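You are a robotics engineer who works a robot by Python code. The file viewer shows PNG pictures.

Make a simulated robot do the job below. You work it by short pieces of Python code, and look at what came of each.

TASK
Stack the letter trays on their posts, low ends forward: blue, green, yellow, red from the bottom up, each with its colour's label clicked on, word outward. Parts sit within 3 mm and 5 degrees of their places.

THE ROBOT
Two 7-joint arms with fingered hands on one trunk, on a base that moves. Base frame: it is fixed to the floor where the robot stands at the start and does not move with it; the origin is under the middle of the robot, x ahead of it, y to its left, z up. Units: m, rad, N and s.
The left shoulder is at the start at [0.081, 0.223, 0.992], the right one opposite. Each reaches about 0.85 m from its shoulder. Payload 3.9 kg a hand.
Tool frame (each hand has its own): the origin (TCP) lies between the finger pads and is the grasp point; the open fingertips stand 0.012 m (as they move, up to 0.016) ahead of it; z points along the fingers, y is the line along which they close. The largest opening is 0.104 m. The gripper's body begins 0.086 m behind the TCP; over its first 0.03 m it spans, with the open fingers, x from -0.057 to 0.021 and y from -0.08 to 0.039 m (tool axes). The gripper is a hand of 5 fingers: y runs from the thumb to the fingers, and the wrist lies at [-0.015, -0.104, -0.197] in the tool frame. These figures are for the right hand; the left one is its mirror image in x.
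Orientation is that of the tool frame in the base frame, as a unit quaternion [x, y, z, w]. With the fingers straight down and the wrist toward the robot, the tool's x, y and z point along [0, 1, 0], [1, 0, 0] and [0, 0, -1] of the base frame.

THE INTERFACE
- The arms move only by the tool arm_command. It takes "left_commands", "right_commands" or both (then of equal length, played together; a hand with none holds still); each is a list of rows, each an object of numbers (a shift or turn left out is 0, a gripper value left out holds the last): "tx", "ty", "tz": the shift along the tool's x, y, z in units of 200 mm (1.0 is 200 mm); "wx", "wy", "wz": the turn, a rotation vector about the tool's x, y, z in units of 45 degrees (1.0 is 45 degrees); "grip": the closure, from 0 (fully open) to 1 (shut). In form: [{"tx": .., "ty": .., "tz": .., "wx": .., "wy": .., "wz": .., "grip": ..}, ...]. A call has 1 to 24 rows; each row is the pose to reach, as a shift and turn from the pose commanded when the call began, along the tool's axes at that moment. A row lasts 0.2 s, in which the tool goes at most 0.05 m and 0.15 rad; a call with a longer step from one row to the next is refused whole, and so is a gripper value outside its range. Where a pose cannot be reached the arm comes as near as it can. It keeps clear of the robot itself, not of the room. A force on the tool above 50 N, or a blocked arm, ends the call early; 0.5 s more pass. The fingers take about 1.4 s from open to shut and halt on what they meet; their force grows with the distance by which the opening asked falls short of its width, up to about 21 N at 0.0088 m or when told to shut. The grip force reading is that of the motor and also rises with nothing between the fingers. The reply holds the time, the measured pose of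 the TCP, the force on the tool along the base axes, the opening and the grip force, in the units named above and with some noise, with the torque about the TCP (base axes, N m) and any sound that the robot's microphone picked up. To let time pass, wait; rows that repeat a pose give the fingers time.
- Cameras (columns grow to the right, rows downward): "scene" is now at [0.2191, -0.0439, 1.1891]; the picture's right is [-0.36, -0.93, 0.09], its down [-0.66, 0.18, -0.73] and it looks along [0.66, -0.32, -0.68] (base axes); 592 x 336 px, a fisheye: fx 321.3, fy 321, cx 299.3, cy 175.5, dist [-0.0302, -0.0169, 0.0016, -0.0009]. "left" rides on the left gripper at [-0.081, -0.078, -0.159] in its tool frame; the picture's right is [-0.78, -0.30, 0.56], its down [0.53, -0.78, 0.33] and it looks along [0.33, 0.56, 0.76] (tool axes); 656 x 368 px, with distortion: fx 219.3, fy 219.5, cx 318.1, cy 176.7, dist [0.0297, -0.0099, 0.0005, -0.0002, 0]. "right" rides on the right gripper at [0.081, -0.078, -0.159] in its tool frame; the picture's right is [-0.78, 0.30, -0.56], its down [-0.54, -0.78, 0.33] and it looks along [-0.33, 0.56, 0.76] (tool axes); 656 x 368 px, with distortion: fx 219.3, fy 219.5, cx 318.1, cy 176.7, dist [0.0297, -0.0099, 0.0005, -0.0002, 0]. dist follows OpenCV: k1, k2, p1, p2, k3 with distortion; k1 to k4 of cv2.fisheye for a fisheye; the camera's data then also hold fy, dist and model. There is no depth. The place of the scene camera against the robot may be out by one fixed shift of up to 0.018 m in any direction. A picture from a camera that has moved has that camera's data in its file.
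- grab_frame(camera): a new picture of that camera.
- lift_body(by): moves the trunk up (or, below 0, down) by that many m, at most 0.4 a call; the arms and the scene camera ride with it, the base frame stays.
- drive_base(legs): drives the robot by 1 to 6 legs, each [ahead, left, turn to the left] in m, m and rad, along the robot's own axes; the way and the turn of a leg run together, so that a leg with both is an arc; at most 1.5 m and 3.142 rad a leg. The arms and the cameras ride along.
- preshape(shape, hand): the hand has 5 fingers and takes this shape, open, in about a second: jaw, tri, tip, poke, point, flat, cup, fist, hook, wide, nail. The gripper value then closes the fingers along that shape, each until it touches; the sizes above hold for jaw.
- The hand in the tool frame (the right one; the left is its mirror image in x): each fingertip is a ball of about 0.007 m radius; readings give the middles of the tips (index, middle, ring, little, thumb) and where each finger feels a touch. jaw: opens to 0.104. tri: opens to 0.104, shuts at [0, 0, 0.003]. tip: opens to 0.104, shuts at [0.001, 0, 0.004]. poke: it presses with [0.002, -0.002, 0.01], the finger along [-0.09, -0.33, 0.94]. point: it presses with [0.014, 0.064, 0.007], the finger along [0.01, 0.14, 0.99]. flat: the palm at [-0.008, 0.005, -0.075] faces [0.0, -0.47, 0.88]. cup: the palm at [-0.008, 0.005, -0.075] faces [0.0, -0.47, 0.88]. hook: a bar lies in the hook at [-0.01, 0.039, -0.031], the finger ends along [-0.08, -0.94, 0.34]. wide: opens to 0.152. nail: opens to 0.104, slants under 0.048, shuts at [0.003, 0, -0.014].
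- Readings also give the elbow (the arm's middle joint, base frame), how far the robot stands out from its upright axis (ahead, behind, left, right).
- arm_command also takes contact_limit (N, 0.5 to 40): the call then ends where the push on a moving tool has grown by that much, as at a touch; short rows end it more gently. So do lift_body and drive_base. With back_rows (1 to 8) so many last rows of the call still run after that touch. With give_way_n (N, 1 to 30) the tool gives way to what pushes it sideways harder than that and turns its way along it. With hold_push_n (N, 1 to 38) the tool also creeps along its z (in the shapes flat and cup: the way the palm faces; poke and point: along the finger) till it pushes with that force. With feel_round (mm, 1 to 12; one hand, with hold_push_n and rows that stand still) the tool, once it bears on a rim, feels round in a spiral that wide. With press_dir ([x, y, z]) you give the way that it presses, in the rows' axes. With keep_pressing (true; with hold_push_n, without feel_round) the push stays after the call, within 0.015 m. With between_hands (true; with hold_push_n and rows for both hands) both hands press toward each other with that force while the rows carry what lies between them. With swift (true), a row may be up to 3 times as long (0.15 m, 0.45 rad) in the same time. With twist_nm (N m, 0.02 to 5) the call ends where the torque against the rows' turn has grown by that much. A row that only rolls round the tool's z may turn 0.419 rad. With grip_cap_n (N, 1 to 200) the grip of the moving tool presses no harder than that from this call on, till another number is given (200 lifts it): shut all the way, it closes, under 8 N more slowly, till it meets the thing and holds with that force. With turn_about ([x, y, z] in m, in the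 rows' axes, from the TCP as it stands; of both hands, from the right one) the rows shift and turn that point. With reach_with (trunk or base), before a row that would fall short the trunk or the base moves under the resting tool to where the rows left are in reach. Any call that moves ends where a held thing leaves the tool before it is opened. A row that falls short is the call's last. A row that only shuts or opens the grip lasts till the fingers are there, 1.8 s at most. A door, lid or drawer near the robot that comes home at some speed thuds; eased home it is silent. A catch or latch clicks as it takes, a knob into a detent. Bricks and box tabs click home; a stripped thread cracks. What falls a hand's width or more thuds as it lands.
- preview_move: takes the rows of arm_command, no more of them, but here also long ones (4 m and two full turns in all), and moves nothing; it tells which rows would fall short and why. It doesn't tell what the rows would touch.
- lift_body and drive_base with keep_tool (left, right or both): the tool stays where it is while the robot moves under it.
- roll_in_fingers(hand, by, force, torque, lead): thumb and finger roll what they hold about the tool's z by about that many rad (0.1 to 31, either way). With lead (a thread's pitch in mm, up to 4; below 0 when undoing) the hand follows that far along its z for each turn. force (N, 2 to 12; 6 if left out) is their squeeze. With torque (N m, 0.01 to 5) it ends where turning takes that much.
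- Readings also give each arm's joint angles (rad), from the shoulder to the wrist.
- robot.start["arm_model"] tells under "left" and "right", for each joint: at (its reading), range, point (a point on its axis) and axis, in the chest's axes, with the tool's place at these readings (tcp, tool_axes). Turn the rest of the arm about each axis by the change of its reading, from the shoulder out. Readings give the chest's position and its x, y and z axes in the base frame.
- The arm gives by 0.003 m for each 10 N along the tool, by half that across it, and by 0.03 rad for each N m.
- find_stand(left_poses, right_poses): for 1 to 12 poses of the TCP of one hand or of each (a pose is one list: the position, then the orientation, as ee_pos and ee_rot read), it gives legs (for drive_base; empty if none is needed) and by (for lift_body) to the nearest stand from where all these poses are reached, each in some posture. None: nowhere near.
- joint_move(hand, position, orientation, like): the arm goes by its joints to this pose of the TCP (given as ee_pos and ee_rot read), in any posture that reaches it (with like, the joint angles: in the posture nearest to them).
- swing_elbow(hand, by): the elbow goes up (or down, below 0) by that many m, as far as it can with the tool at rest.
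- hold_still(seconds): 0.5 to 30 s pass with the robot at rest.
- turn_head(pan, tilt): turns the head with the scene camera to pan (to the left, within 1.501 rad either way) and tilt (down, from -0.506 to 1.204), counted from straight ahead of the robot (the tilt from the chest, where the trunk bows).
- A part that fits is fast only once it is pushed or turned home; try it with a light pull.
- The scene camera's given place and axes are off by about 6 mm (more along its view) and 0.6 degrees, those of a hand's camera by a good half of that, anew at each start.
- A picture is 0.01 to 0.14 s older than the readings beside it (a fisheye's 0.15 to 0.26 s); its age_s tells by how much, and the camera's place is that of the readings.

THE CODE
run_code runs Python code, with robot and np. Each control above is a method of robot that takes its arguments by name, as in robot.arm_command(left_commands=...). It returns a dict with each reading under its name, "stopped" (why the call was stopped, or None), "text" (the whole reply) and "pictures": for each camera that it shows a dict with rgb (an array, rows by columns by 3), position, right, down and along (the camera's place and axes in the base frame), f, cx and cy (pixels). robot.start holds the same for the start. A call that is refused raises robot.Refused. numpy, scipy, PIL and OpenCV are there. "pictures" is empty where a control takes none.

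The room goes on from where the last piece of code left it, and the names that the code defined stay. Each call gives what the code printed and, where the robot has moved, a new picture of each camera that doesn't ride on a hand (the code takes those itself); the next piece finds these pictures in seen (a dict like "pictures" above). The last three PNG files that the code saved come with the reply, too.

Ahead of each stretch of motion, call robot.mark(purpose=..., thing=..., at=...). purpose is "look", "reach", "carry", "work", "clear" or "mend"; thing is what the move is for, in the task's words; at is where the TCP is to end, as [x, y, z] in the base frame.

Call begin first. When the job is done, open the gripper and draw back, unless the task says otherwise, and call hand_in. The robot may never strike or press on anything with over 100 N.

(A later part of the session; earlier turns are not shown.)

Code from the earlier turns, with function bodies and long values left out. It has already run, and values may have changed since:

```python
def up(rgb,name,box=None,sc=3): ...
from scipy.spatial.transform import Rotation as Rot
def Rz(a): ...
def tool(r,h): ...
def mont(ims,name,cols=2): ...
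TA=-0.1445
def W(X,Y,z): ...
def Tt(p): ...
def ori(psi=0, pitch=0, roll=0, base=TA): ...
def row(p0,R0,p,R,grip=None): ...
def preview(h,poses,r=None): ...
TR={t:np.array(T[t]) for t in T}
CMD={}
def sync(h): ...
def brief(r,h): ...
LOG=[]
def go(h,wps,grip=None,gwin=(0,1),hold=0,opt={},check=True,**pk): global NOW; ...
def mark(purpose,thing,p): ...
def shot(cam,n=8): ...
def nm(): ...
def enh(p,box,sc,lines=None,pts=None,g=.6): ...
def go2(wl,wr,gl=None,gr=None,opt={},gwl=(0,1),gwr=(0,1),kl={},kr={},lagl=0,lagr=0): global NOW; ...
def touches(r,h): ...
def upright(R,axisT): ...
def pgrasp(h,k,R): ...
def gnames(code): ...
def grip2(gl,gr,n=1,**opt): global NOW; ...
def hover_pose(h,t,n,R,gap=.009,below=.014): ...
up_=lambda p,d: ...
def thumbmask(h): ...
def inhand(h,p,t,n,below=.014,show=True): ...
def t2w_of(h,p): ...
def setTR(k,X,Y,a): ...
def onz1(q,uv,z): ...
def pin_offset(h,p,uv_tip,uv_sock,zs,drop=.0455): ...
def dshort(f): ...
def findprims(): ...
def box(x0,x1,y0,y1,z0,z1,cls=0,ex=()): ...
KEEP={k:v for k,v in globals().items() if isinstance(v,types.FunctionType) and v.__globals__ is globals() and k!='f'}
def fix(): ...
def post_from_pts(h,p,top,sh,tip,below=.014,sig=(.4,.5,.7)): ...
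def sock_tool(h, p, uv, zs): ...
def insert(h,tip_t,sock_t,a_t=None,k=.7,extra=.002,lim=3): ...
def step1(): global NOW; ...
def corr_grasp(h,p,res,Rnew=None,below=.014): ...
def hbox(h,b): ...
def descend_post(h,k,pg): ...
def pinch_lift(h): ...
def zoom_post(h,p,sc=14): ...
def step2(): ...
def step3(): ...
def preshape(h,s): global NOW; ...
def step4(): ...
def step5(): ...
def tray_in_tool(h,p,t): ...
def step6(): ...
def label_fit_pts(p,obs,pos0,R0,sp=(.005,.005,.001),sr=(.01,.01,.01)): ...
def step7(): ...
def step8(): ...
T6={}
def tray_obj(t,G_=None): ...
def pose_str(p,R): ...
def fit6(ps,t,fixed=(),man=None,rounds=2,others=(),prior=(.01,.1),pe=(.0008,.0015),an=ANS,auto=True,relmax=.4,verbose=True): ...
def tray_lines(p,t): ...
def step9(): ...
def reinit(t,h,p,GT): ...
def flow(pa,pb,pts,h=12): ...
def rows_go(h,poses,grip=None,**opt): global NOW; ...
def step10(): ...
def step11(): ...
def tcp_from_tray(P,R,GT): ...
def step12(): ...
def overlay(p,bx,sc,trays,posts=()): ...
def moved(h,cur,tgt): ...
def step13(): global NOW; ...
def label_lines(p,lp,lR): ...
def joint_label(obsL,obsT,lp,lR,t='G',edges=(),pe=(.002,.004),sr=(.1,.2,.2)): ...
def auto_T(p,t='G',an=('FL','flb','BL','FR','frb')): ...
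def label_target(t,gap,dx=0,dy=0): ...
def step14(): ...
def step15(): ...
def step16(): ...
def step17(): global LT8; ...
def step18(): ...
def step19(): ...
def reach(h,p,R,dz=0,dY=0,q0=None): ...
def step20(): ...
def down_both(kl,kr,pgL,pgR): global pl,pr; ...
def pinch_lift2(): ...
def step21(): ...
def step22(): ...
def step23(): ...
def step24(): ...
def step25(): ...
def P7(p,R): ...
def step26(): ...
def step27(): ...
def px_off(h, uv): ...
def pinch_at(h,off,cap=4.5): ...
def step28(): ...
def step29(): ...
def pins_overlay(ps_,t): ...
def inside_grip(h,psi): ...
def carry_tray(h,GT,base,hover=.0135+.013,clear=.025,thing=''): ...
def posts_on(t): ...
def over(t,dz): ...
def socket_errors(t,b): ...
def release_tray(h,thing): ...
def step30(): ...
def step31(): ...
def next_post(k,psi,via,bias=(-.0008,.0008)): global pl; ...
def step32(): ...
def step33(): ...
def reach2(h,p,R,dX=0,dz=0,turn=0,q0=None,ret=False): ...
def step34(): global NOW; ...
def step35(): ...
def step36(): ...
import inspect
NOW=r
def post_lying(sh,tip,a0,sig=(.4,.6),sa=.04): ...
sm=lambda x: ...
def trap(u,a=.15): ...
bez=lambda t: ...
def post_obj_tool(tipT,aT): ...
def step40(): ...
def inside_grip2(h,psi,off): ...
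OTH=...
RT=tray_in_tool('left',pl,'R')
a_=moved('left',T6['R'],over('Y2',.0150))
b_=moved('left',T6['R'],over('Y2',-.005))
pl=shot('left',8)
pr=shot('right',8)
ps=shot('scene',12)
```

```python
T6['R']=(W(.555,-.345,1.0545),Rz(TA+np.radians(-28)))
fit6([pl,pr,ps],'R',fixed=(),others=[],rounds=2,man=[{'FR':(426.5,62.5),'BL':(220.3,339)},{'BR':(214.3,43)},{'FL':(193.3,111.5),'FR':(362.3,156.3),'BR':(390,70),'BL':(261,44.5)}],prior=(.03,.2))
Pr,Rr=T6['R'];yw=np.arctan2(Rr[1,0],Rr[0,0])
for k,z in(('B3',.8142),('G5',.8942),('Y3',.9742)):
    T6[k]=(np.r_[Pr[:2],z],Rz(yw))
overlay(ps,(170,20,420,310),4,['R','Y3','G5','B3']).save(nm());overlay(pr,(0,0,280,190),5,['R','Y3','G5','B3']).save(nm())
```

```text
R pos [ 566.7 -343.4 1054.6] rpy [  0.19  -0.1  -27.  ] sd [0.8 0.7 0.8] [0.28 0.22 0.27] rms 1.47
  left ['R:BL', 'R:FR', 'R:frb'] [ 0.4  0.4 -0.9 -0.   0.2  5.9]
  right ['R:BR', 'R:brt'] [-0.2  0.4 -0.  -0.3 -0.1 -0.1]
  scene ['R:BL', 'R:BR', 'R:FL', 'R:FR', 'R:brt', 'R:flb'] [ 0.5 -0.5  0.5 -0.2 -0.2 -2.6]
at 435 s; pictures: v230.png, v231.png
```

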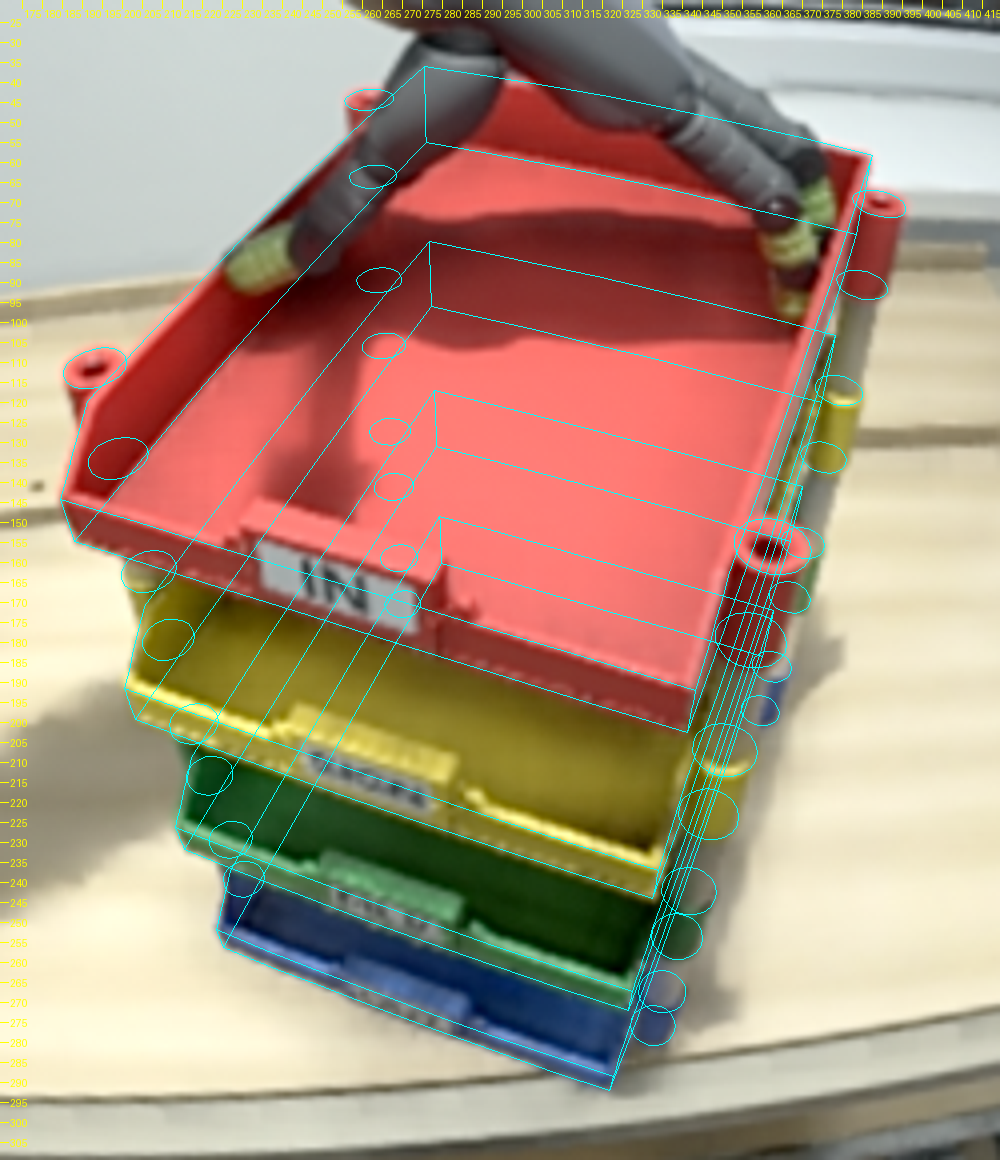

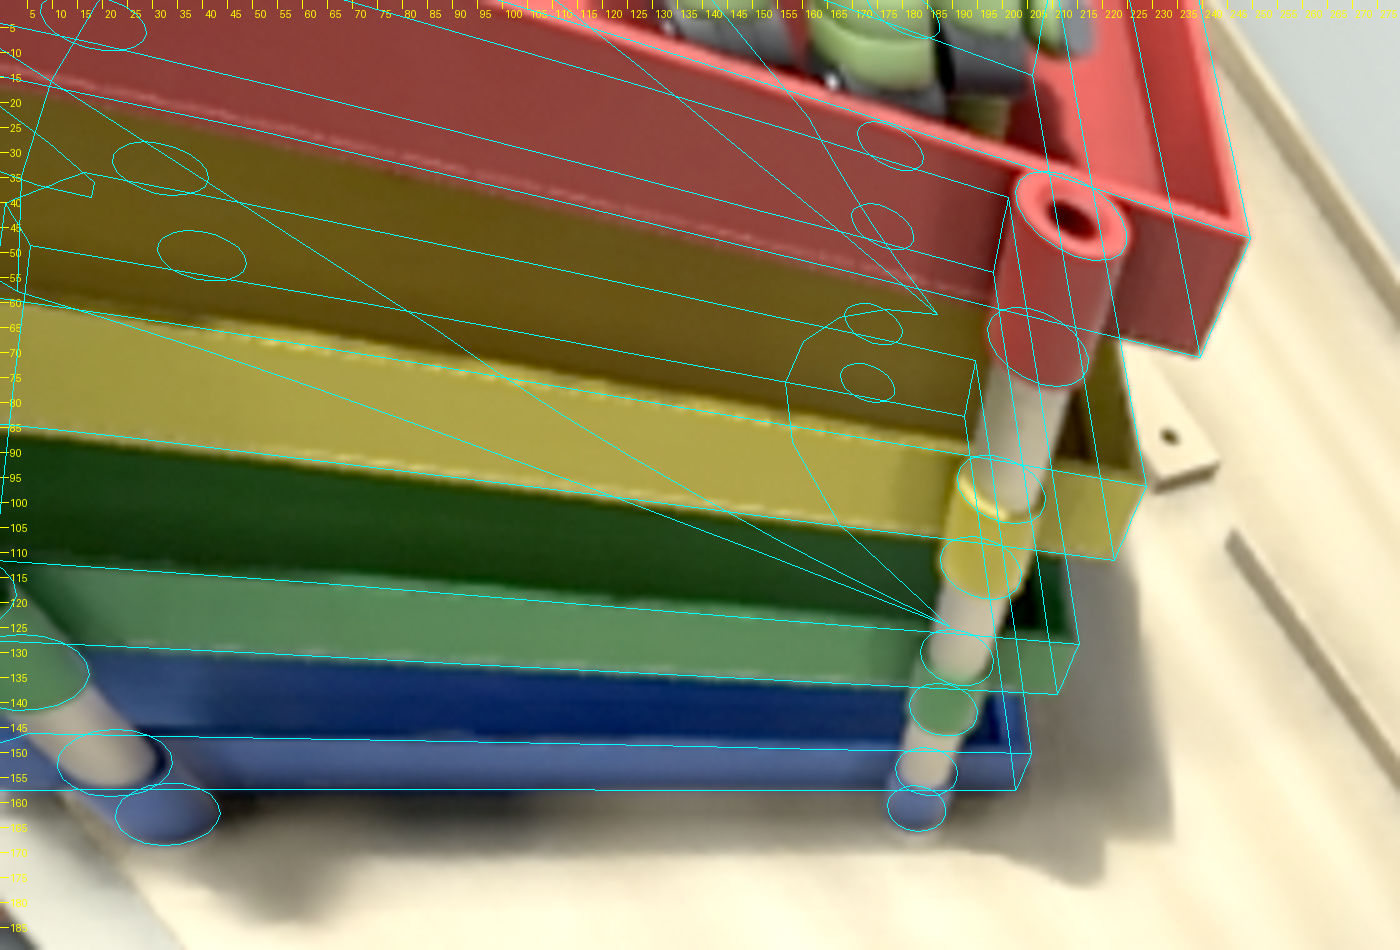

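```python
for k in ('b','b2','b3','b4','b5','b6','B2'):
    if k in TR: print(k,(Tt(np.r_[TR[k][:2],0])*1000).round(1),np.degrees(TR[k][2]-TA).round(2))
sync('left');pc,Rc=CMD['left']
mark('clear','red tray',up_(pc,.06))
r=rows_go('left',[(up_(pc,z),Rc) for z in(.001,.003,.005,.007,.009,.011)],grip=[.05,.11,.17,.23,.29,.33])
print(r['left_fingertips'])
ps=shot('scene',6);enh(ps,(170,20,420,310),3,g=.7).save(nm())
```

```text
b [ 579.8 -356.8    0. ] -0.0
b2 [ 579.3 -355.8    0. ] -0.4
b3 [ 579.6 -355.7    0. ] -0.46
b4 [ 579.8 -355.6    0. ] -0.43
b5 [ 579.7 -355.6    0. ] -0.42
b6 [ 577.8 -355.8    0. ] -0.35
B2 [ 577.7 -356.5    0. ] -2.0
left t 436.5 T [ 578.9 -346.5 1069. ] rot [  3.6   3.5 -92. ] F [ 0.2 -0.6  0.3] M [ 0.02 -0.03  0.04] w 0.141 gf 0.0 elb [ 0.43 -0.    1.3 ] stop None
   > left joints allow a turn about the tool's z of: [1.222, -0.873]
[[-0.0055, 0.0754, -0.0083], [0.011, 0.0753, -0.0083], [0.0282, 0.0709, -0.0059], [0.0432, 0.0685, -0.027], [0.0001, -0.075, -0.0085]]
at 437 s; pictures: scene, v232.png
```

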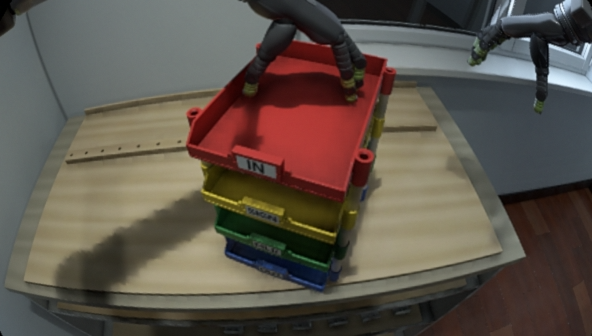

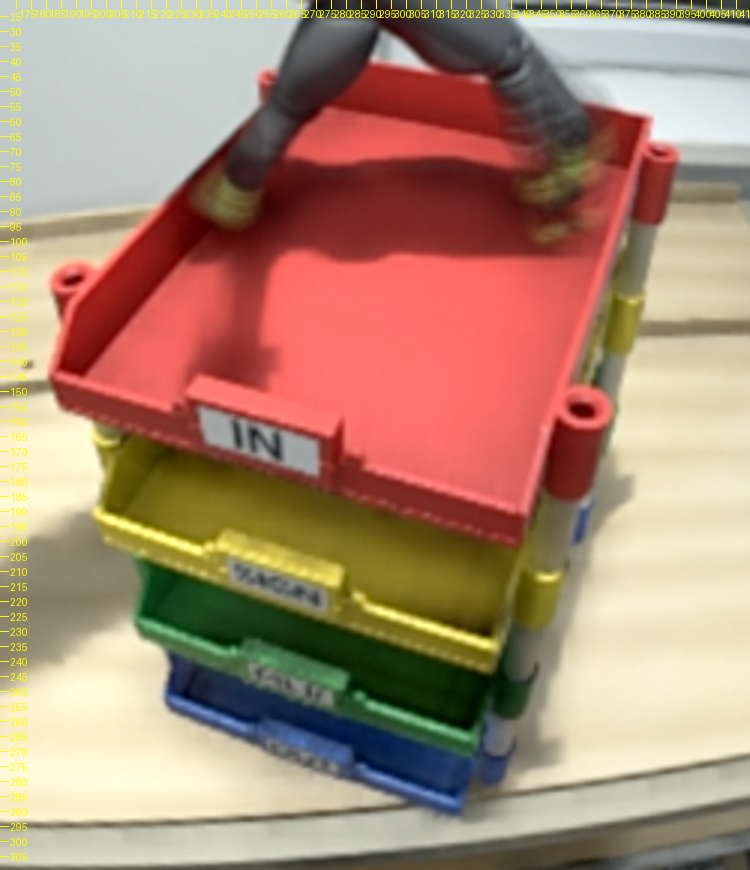

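```python
print(NOW['text'][:900])
ps=shot('scene',8);pl=shot('left',8);pr=shot('right',8)
n_=pl['now'];print(n_['clock'],Tt(tool(n_,'left')[0]),n_['left_width'],n_['left_fingertips'],n_['left_wrist_force'],n_.get('left_touch'))
print(Tt(CMD['left'][0]))
fit6([pl,pr,ps],'R',fixed=(),others=[],rounds=2,prior=(.01,.1))
enh(ps,(170,20,420,310),3,g=.7,lines=tray_lines(ps,'R')).save(nm())
```

```text
clock: 436.5
left_ee_pos: [0.523, -0.4263, 1.069]
left_ee_rot: [0.995, -0.09, 0.003, -0.039]
left_wrist_force: [0.1, -0.6, 0.3]
left_wrist_torque: [0.02, -0.03, 0.04]
left_width: 0.141
left_gripper_force: 0.0
left_shape: wide
left_fingertips: [[-0.0055, 0.0754, -0.0083], [0.011, 0.0753, -0.0083], [0.0282, 0.0709, -0.0059], [0.0432, 0.0685, -0.027], [0.0001, -0.075, -0.0085]]
left_joint angles: [2.29, 0.234, -1.967, 1.426, -0.579, 1.002, 2.445]
left_elbow: [0.4229, -0.0663, 1.2972]
right_ee_pos: [0.469, -0.7146, 1.1018]
right_ee_rot: [0.597, 0.802, -0.001, 0.002]
right_wrist_force: [0.1, -0.3, 0.0]
right_wrist_torque: [0.02, -0.01, -0.02]
right_width: 0.1097
right_gripper_force: 0.0
right_shape: wide
right_fingertips: [[0.0067, 0.0606, 0.0016], [-0.0109, 0.061, 0.0022], [-0.0266, 0.0609, -0.0005], [-0.0441, 0.0606, -0.0214], [0.0003, -0.0634, 0.0]]
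right_joint angles: [2.15, 1.342, -1.511
436.5 [ 0.5789 -0.3465  1.069 ] 0.141 [[-0.0055, 0.0754, -0.0083], [0.011, 0.0753, -0.0083], [0.0282, 0.0709, -0.0059], [0.0432, 0.0685, -0.027], [0.0001, -0.075, -0.0085]] [0.1, -0.6, 0.3] None
[ 0.5777 -0.3479  1.0793]
R pos [ 566.8 -343.7 1053.6] rpy [ -0.     0.04 -26.83] sd [0.6 0.6 0.7] [0.18 0.17 0.11] rms 0.37
  left ['R:BL', 'R:FR', 'R:frb'] [-0.  -0.1 -1.  -0.1 -0.1 -0.3]
  right ['R:BR', 'R:brt'] [ 0.1  0.5  0.3 -0.4  0.2 -0.1]
  scene ['R:BL', 'R:BR', 'R:FL', 'R:FR', 'R:brt', 'R:flb', 'R:frb'] [-0.2  0.   0.3 -0.1 -0.   0.1]
at 437 s; pictures: v233.png
```

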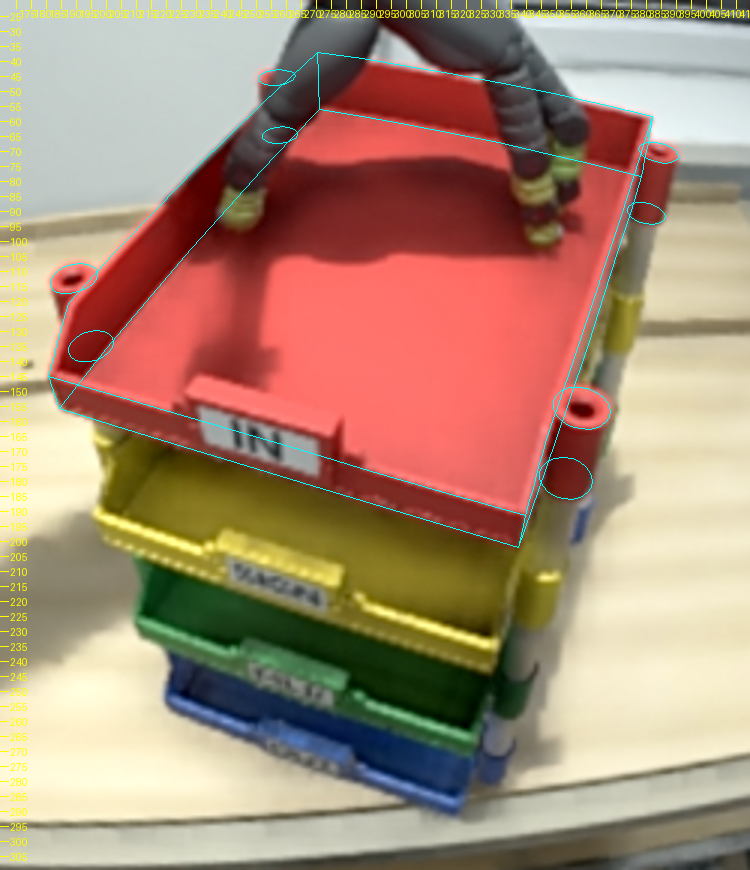

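```python
sync('left');sync('right')
C0=Tt(T6['R'][0])[:2].copy();TH0=-26.85;C1=np.array([.5792,-.3565]);TH1=0.
TIP={'left':np.array([-.0143,.0633,0]),'right':np.array([.0143,.0633,0])}
def nook(h,c,th,dx=0,dy=0,z=.832,pit=15):
    sg=1 if h=='left' else -1
    t=np.radians(th);R2=np.array([[np.cos(t),-np.sin(t)],[np.sin(t),np.cos(t)]])
    xy=c+R2@(sg*np.array([-.069+dx,.0918+dy]));R=ori(-sg*90+th,pit)
    return W(xy[0],xy[1],z)-R@TIP[h],R
KEEP['nook']=nook
hl=nook('left',C0,TH0,.012,.045,.885);hr=nook('right',C0,TH0,.012,.045,.885)
print(Tt(hl[0]),Tt(hr[0]))
pL,RL=CMD['left'];pR,RR=CMD['right']
wl=[(np.r_[pL[:2],1.125],RL),(W(.59,-.20,1.135),ori(-100,0)),(W(.595,-.125,1.04),ori(-112,8)),hl]
wr=[(W(.55,-.60,1.02),ori(45,8)),hr]
seq=lambda h:[nook(h,C0,TH0,.002,.002),nook(h,(C0+C1)/2,TH0/2),nook(h,C1,1.),nook(h,C1,1.,.01,.06,.90)]
print(preview('left',wl+seq('left'))['text'][:300]);print(preview('right',wr+seq('right'))['text'][:300])
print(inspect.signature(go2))
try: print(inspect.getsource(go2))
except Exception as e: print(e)
```

```text
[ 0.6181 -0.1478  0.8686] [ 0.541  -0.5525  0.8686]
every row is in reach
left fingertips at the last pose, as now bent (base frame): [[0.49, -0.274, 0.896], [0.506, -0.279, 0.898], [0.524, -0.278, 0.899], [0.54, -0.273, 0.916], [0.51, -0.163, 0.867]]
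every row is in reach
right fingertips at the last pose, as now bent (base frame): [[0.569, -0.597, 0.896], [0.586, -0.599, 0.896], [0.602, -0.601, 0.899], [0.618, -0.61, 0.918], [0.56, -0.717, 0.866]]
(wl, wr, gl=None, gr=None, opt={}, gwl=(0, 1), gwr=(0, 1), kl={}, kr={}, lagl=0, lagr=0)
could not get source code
at 437 s; pictures: scene
```

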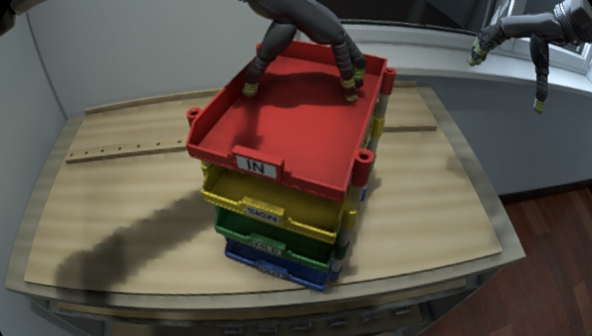

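```python
wl=[(np.r_[pL[:2],1.13],RL),(W(.595,-.165,1.135),ori(-101,0)),(W(.605,-.115,1.03),ori(-112,8)),hl]
mark('mend','tray stack, turned on the table',nook('left',C0,TH0)[0])
r=go2(wl,wr,lagr=5)
if r['stopped'] is None:
    preshape('left','point');preshape('right','point')
pl=shot('left',8);pr=shot('right',8);ps=shot('scene',8)
up(pl['rgb'],nm(),sc=2);up(pr['rgb'],nm(),sc=2)
```

```text
left t 441.1 T [ 617.8 -148.3  868. ] rot [ -15.5   -9.3 -116.2] F [-0.6 -0.6  1. ] M [ 0.01 -0.02 -0.01] w 0.1047 gf 0.1 elb [0.44 0.11 1.11] stop None
   > left joints allow a turn about the tool's z of: [4.712, -1.396]
   > right joints allow a turn about the tool's z of: [0.349, -2.793]
right t 441.1 T [ 543.1 -554.4  869.1] rot [  8.3 -13.5  62.6] F [ 0.1 -0.3  0.2] M [0.01 0.03 0.04] w 0.1097 gf 0.1 elb [ 0.22 -0.83  1.1 ] stop None
   > left joints allow a turn about the tool's z of: [4.712, -1.396]
   > right joints allow a turn about the tool's z of: [0.349, -2.793]
left t 442.7 T [ 617.7 -148.   868.4] rot [ -15.3   -9.3 -116.2] F [ 0.4  0.6 -0.7] M [0.02 0.01 0.01] w 0.0 gf 0.0 elb [0.44 0.11 1.11] stop None
[[-0.0134, 0.0597, 0.0015], [0.0096, -0.008, -0.0534], [0.0244, -0.0112, -0.0574], [0.0377, -0.0101, -0.0614], [-0.0182, 0.0328, -0.0272]]
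right t 444.3 T [ 542.9 -554.4  868.8] rot [  8.3 -13.5  62.6] F [-0.3  0.4  0.7] M [-0.    0.01 -0.01] w 0.0001 gf 0.1 elb [ 0.22 -0.83  1.1 ] stop None
[[0.014, 0.0635, -0.0008], [-0.0097, -0.0081, -0.0523], [-0.0255, -0.0095, -0.0579], [-0.0387, -0.0105, -0.0608], [0.0183, 0.0321, -0.0275]]
at 448 s; pictures: scene, v234.png, v235.png
```

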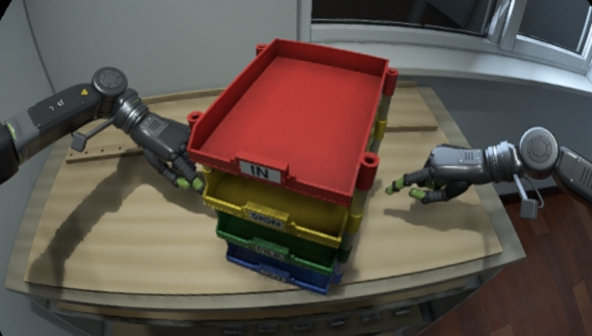

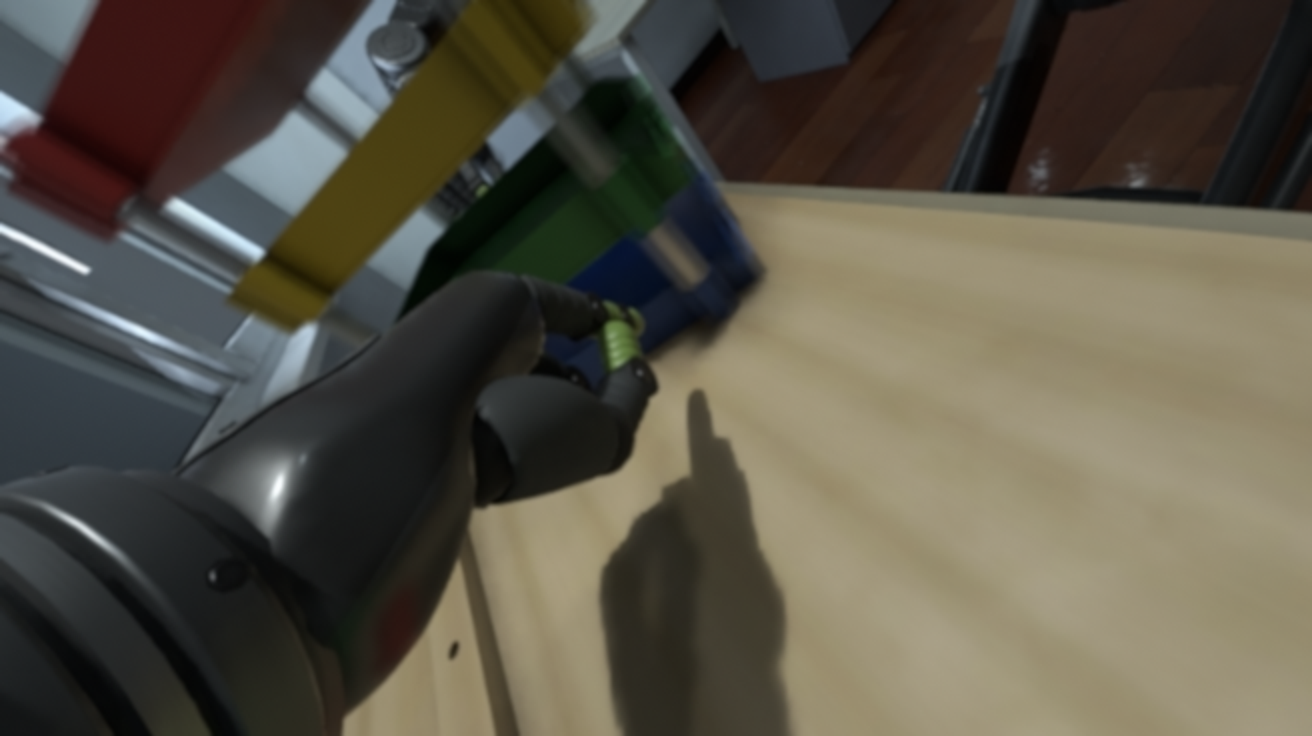

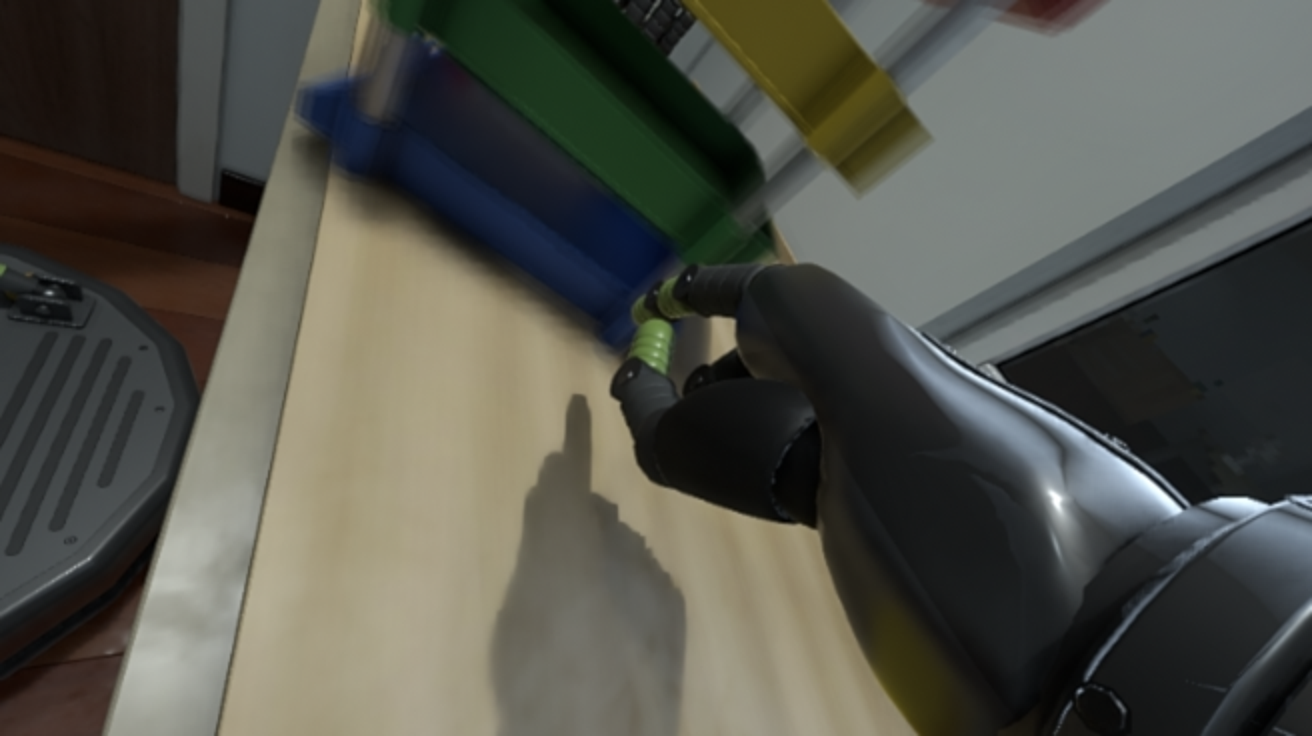

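```python
pr1=shot('right',1);pl1=shot('left',1);ps1=shot('scene',1);pr2=shot('right',1)
up(pr1['rgb'],nm(),sc=2);up(pr2['rgb'],nm(),sc=2);up(pl1['rgb'],nm(),sc=2)
print(np.abs(pr1['rgb'].astype(float)-pr2['rgb']).mean())
```

```text
2.0207518668257336
at 448 s; pictures: v236.png, v237.png, v238.png
```

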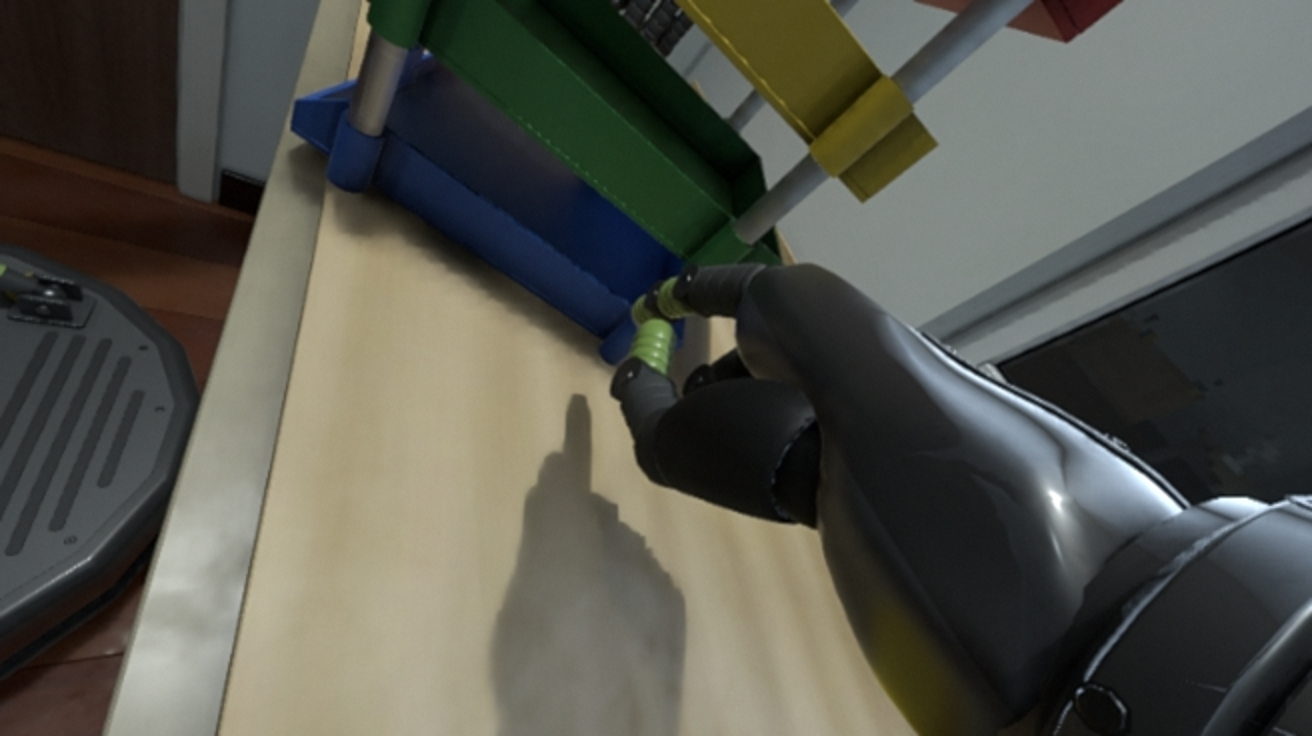

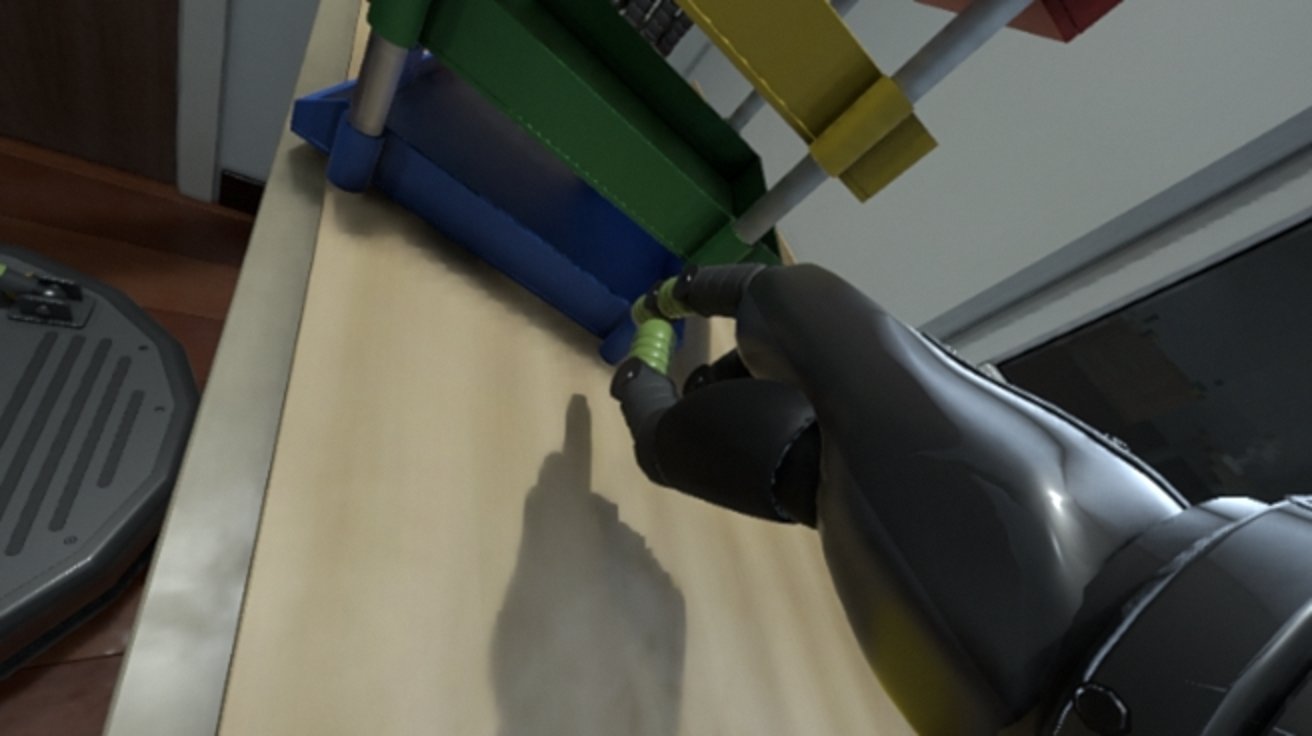

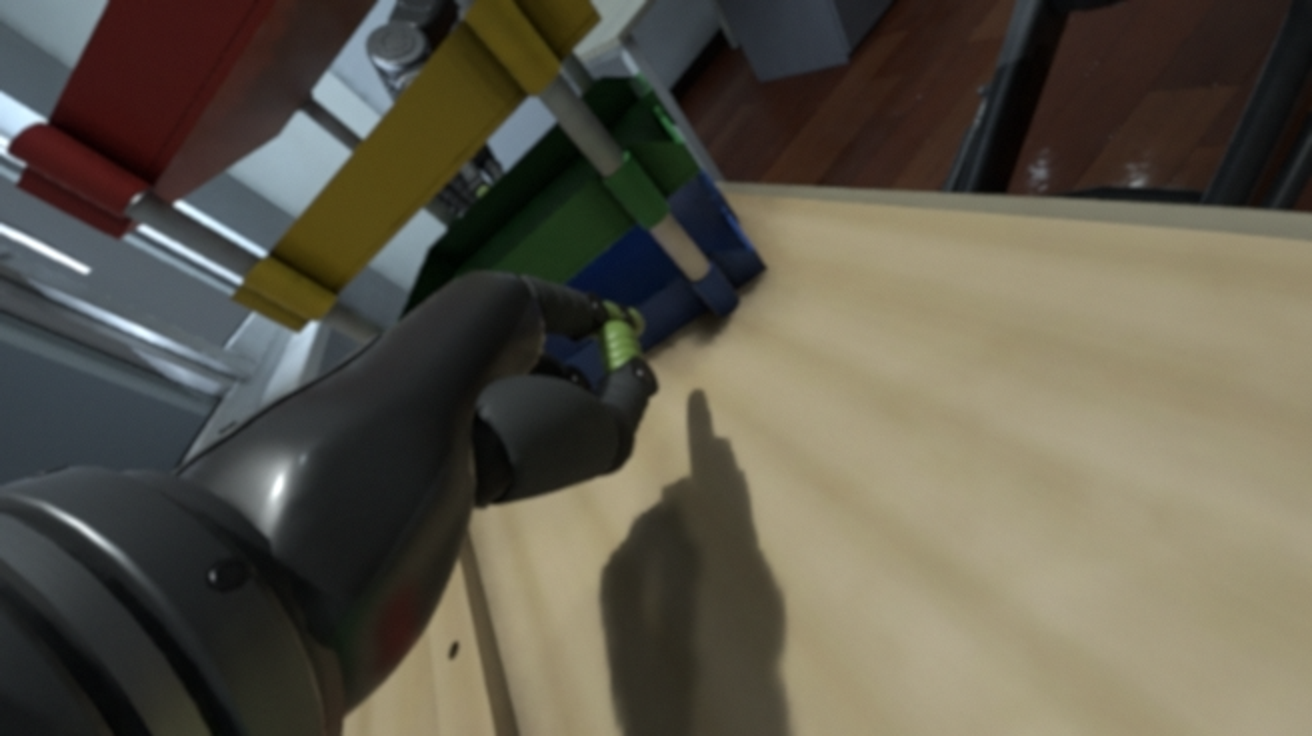

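```python
ps=shot('scene',8);pl=shot('left',8);pr=shot('right',8)
Rold=T6['R']
fit6([ps],'R',fixed=(),others=[],rounds=3,prior=(.01,.1))
Pr,Rr=T6['R']
for k,dz in(('B3',.24),('G5',.16),('Y3',.08)): T6[k]=(Pr-Rr[:,2]*dz,Rr.copy())
ST=['R','Y3','G5','B3']
overlay(ps,(170,20,420,310),4,ST).save(nm());overlay(pr,(120,0,580,200),3,ST).save(nm());overlay(pl,(0,0,420,200),3,ST).save(nm())
```

```text
R pos [ 560.4 -344.3 1054.9] rpy [  0.21  -0.11 -25.8 ] sd [1.1 1.  1. ] [0.17 0.17 0.15] rms 0.20
  scene ['R:BL', 'R:BR', 'R:FL', 'R:FR', 'R:blt', 'R:brt'] [-0. -0.  0.  0. -0.  0.]
at 448 s; pictures: v239.png, v240.png, v241.png
```

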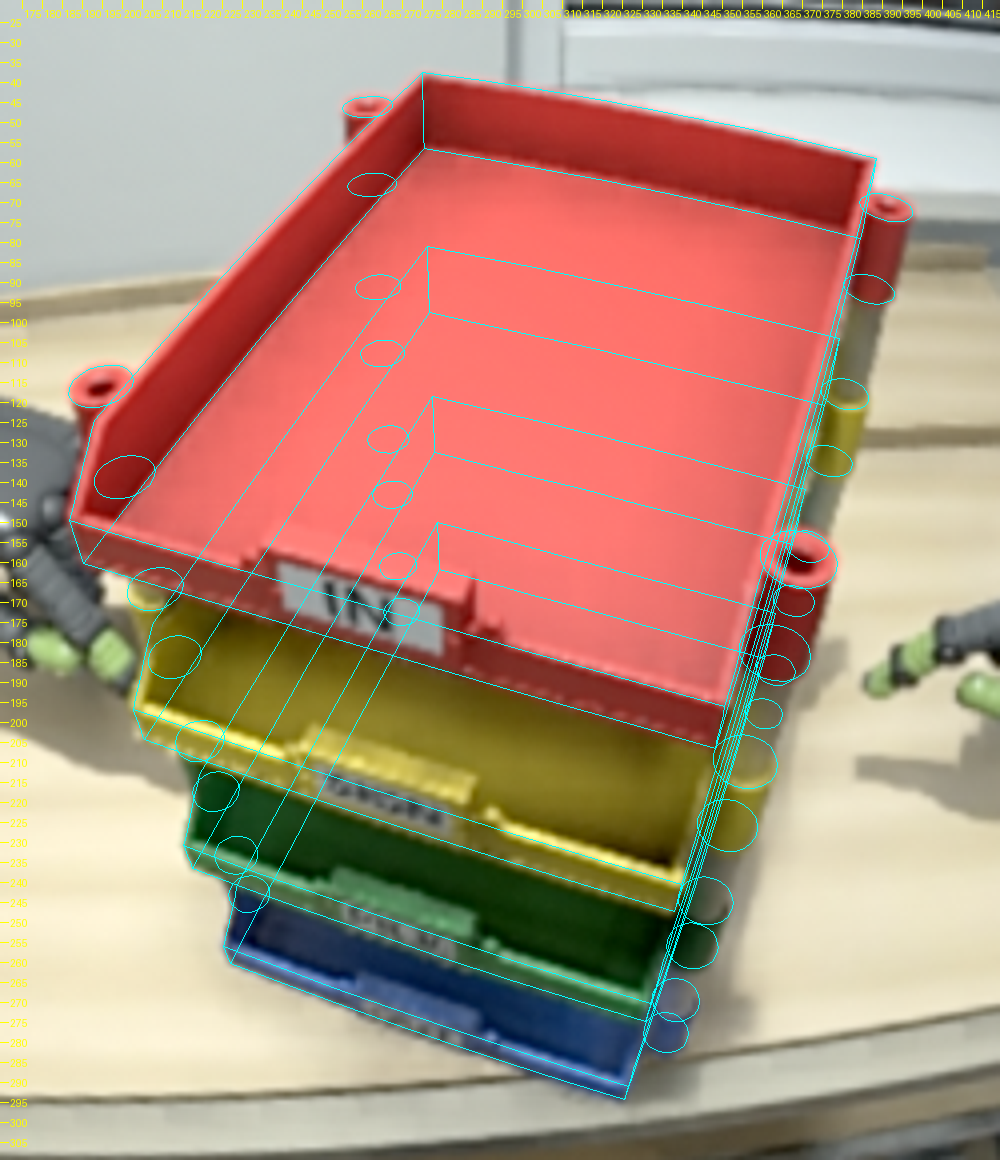

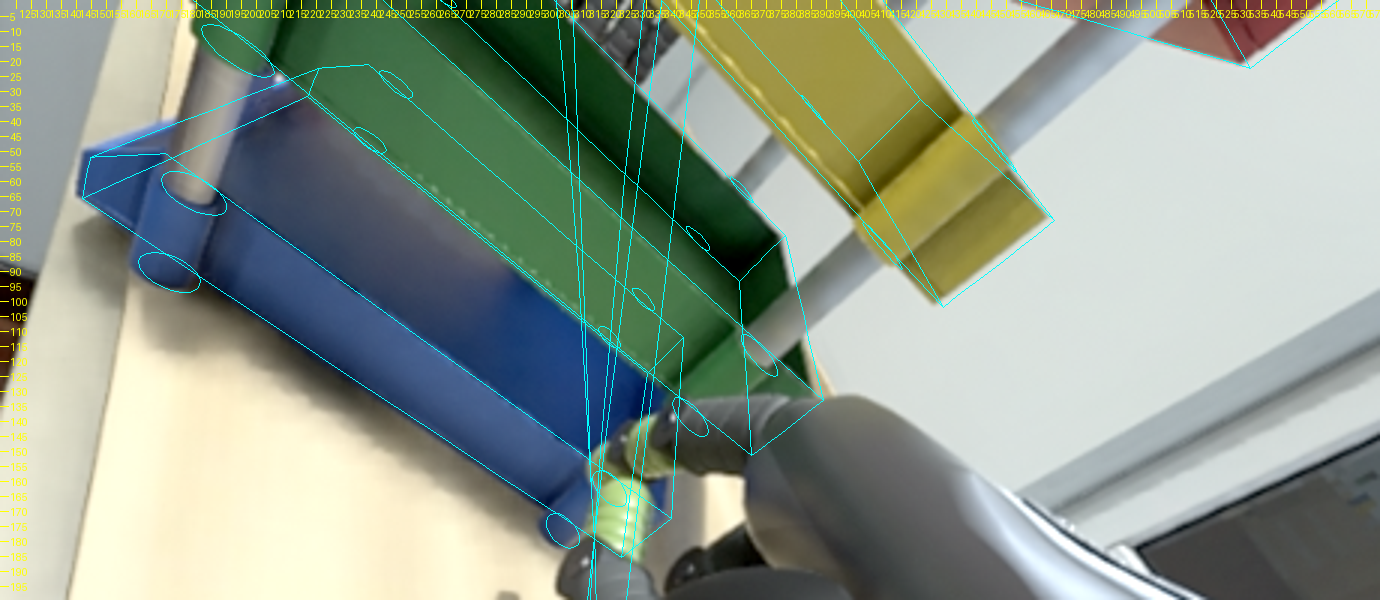

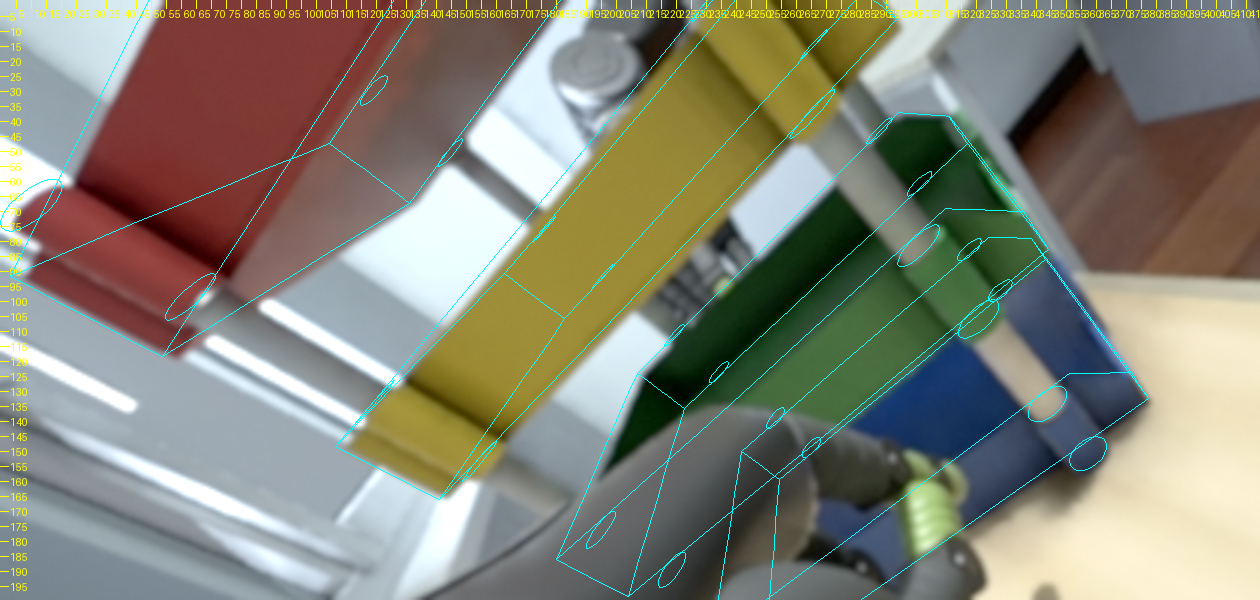

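```python
def rows2(Lp,Rp,**opt):
    global NOW
    (pl0,Rl0),(pr0,Rr0)=CMD['left'],CMD['right']
    r=robot.arm_command(left_commands=[row(pl0,Rl0,*x) for x in Lp],right_commands=[row(pr0,Rr0,*x) for x in Rp],**opt);NOW=r;LOG.append(r)
    if r['stopped'] is None: CMD['left']=(Lp[-1][0].copy(),Lp[-1][1].copy());CMD['right']=(Rp[-1][0].copy(),Rp[-1][1].copy())
    else: sync('left');sync('right')
    brief(r,'left');brief(r,'right');return r
KEEP['rows2']=rows2
C0=Tt(T6['R'][0])[:2].copy();TH0=-25.8
sm=lambda x:(lambda y:y*y*(3-2*y))(np.clip(x,0,1))
def plan(h):
    P=[nook(h,C0,TH0,dx,dy,z) for dx,dy,z in((.013,.041,.877),(.014,.034,.860),(.015,.026,.844),(.015,.018,.835),(.014,.011,.832),(.012,.005,.832))]
    n=16
    for k in range(1,n+1):
        t=float(trap(np.array(k/n),.15))
        P.append(nook(h,C0+(C1-C0)*t,TH0+(.8-TH0)*t,.010*(1-sm(k/7)),.002*(1-sm(k/3))))
    return P+[P[-1]]
Lp,Rp=plan('left'),plan('right')
for h_,P in(('left',Lp),('right',Rp)):
    q_=[CMD[h_]]+P;print(max(np.linalg.norm(a[0]-b[0]) for a,b in zip(q_,P)),max(Rot.from_matrix(a[1]@b[1].T).magnitude() for a,b in zip(q_,P)))
mark('mend','tray stack, turned on the table',Lp[-1][0])
r=rows2(Lp,Rp)
fr=[shot(c,1) for c in('scene','left','right','scene','left','right')]
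up(fr[1]['rgb'],nm(),sc=2);up(fr[2]['rgb'],nm(),sc=2)
```

```text
0.018411952639521983 0.0341365868404777
0.018411952639521927 0.034136586840477524
left t 453.0 T [ 520.3 -203.   816. ] rot [-11.7 -11.9 -88.5] F [-0.3  0.6 -0.7] M [0.01 0.02 0.05] w 0.0961 gf 0.1 elb [0.39 0.18 1.12] stop None
   > left joints allow a turn about the tool's z of: [6.283, -0.524]
   > right joints allow a turn about the tool's z of: [0.873, -1.571]
right t 453.0 T [ 664.5 -508.4  813.7] rot [ 11.9 -11.8  89.8] F [-1.2 -0.4 -0.1] M [ 0.    0.   -0.02] w 0.0001 gf 0.1 elb [ 0.39 -0.73  1.06] stop None
   > left joints allow a turn about the tool's z of: [6.283, -0.524]
   > right joints allow a turn about the tool's z of: [0.873, -1.571]
at 454 s; pictures: scene, v242.png, v243.png
```

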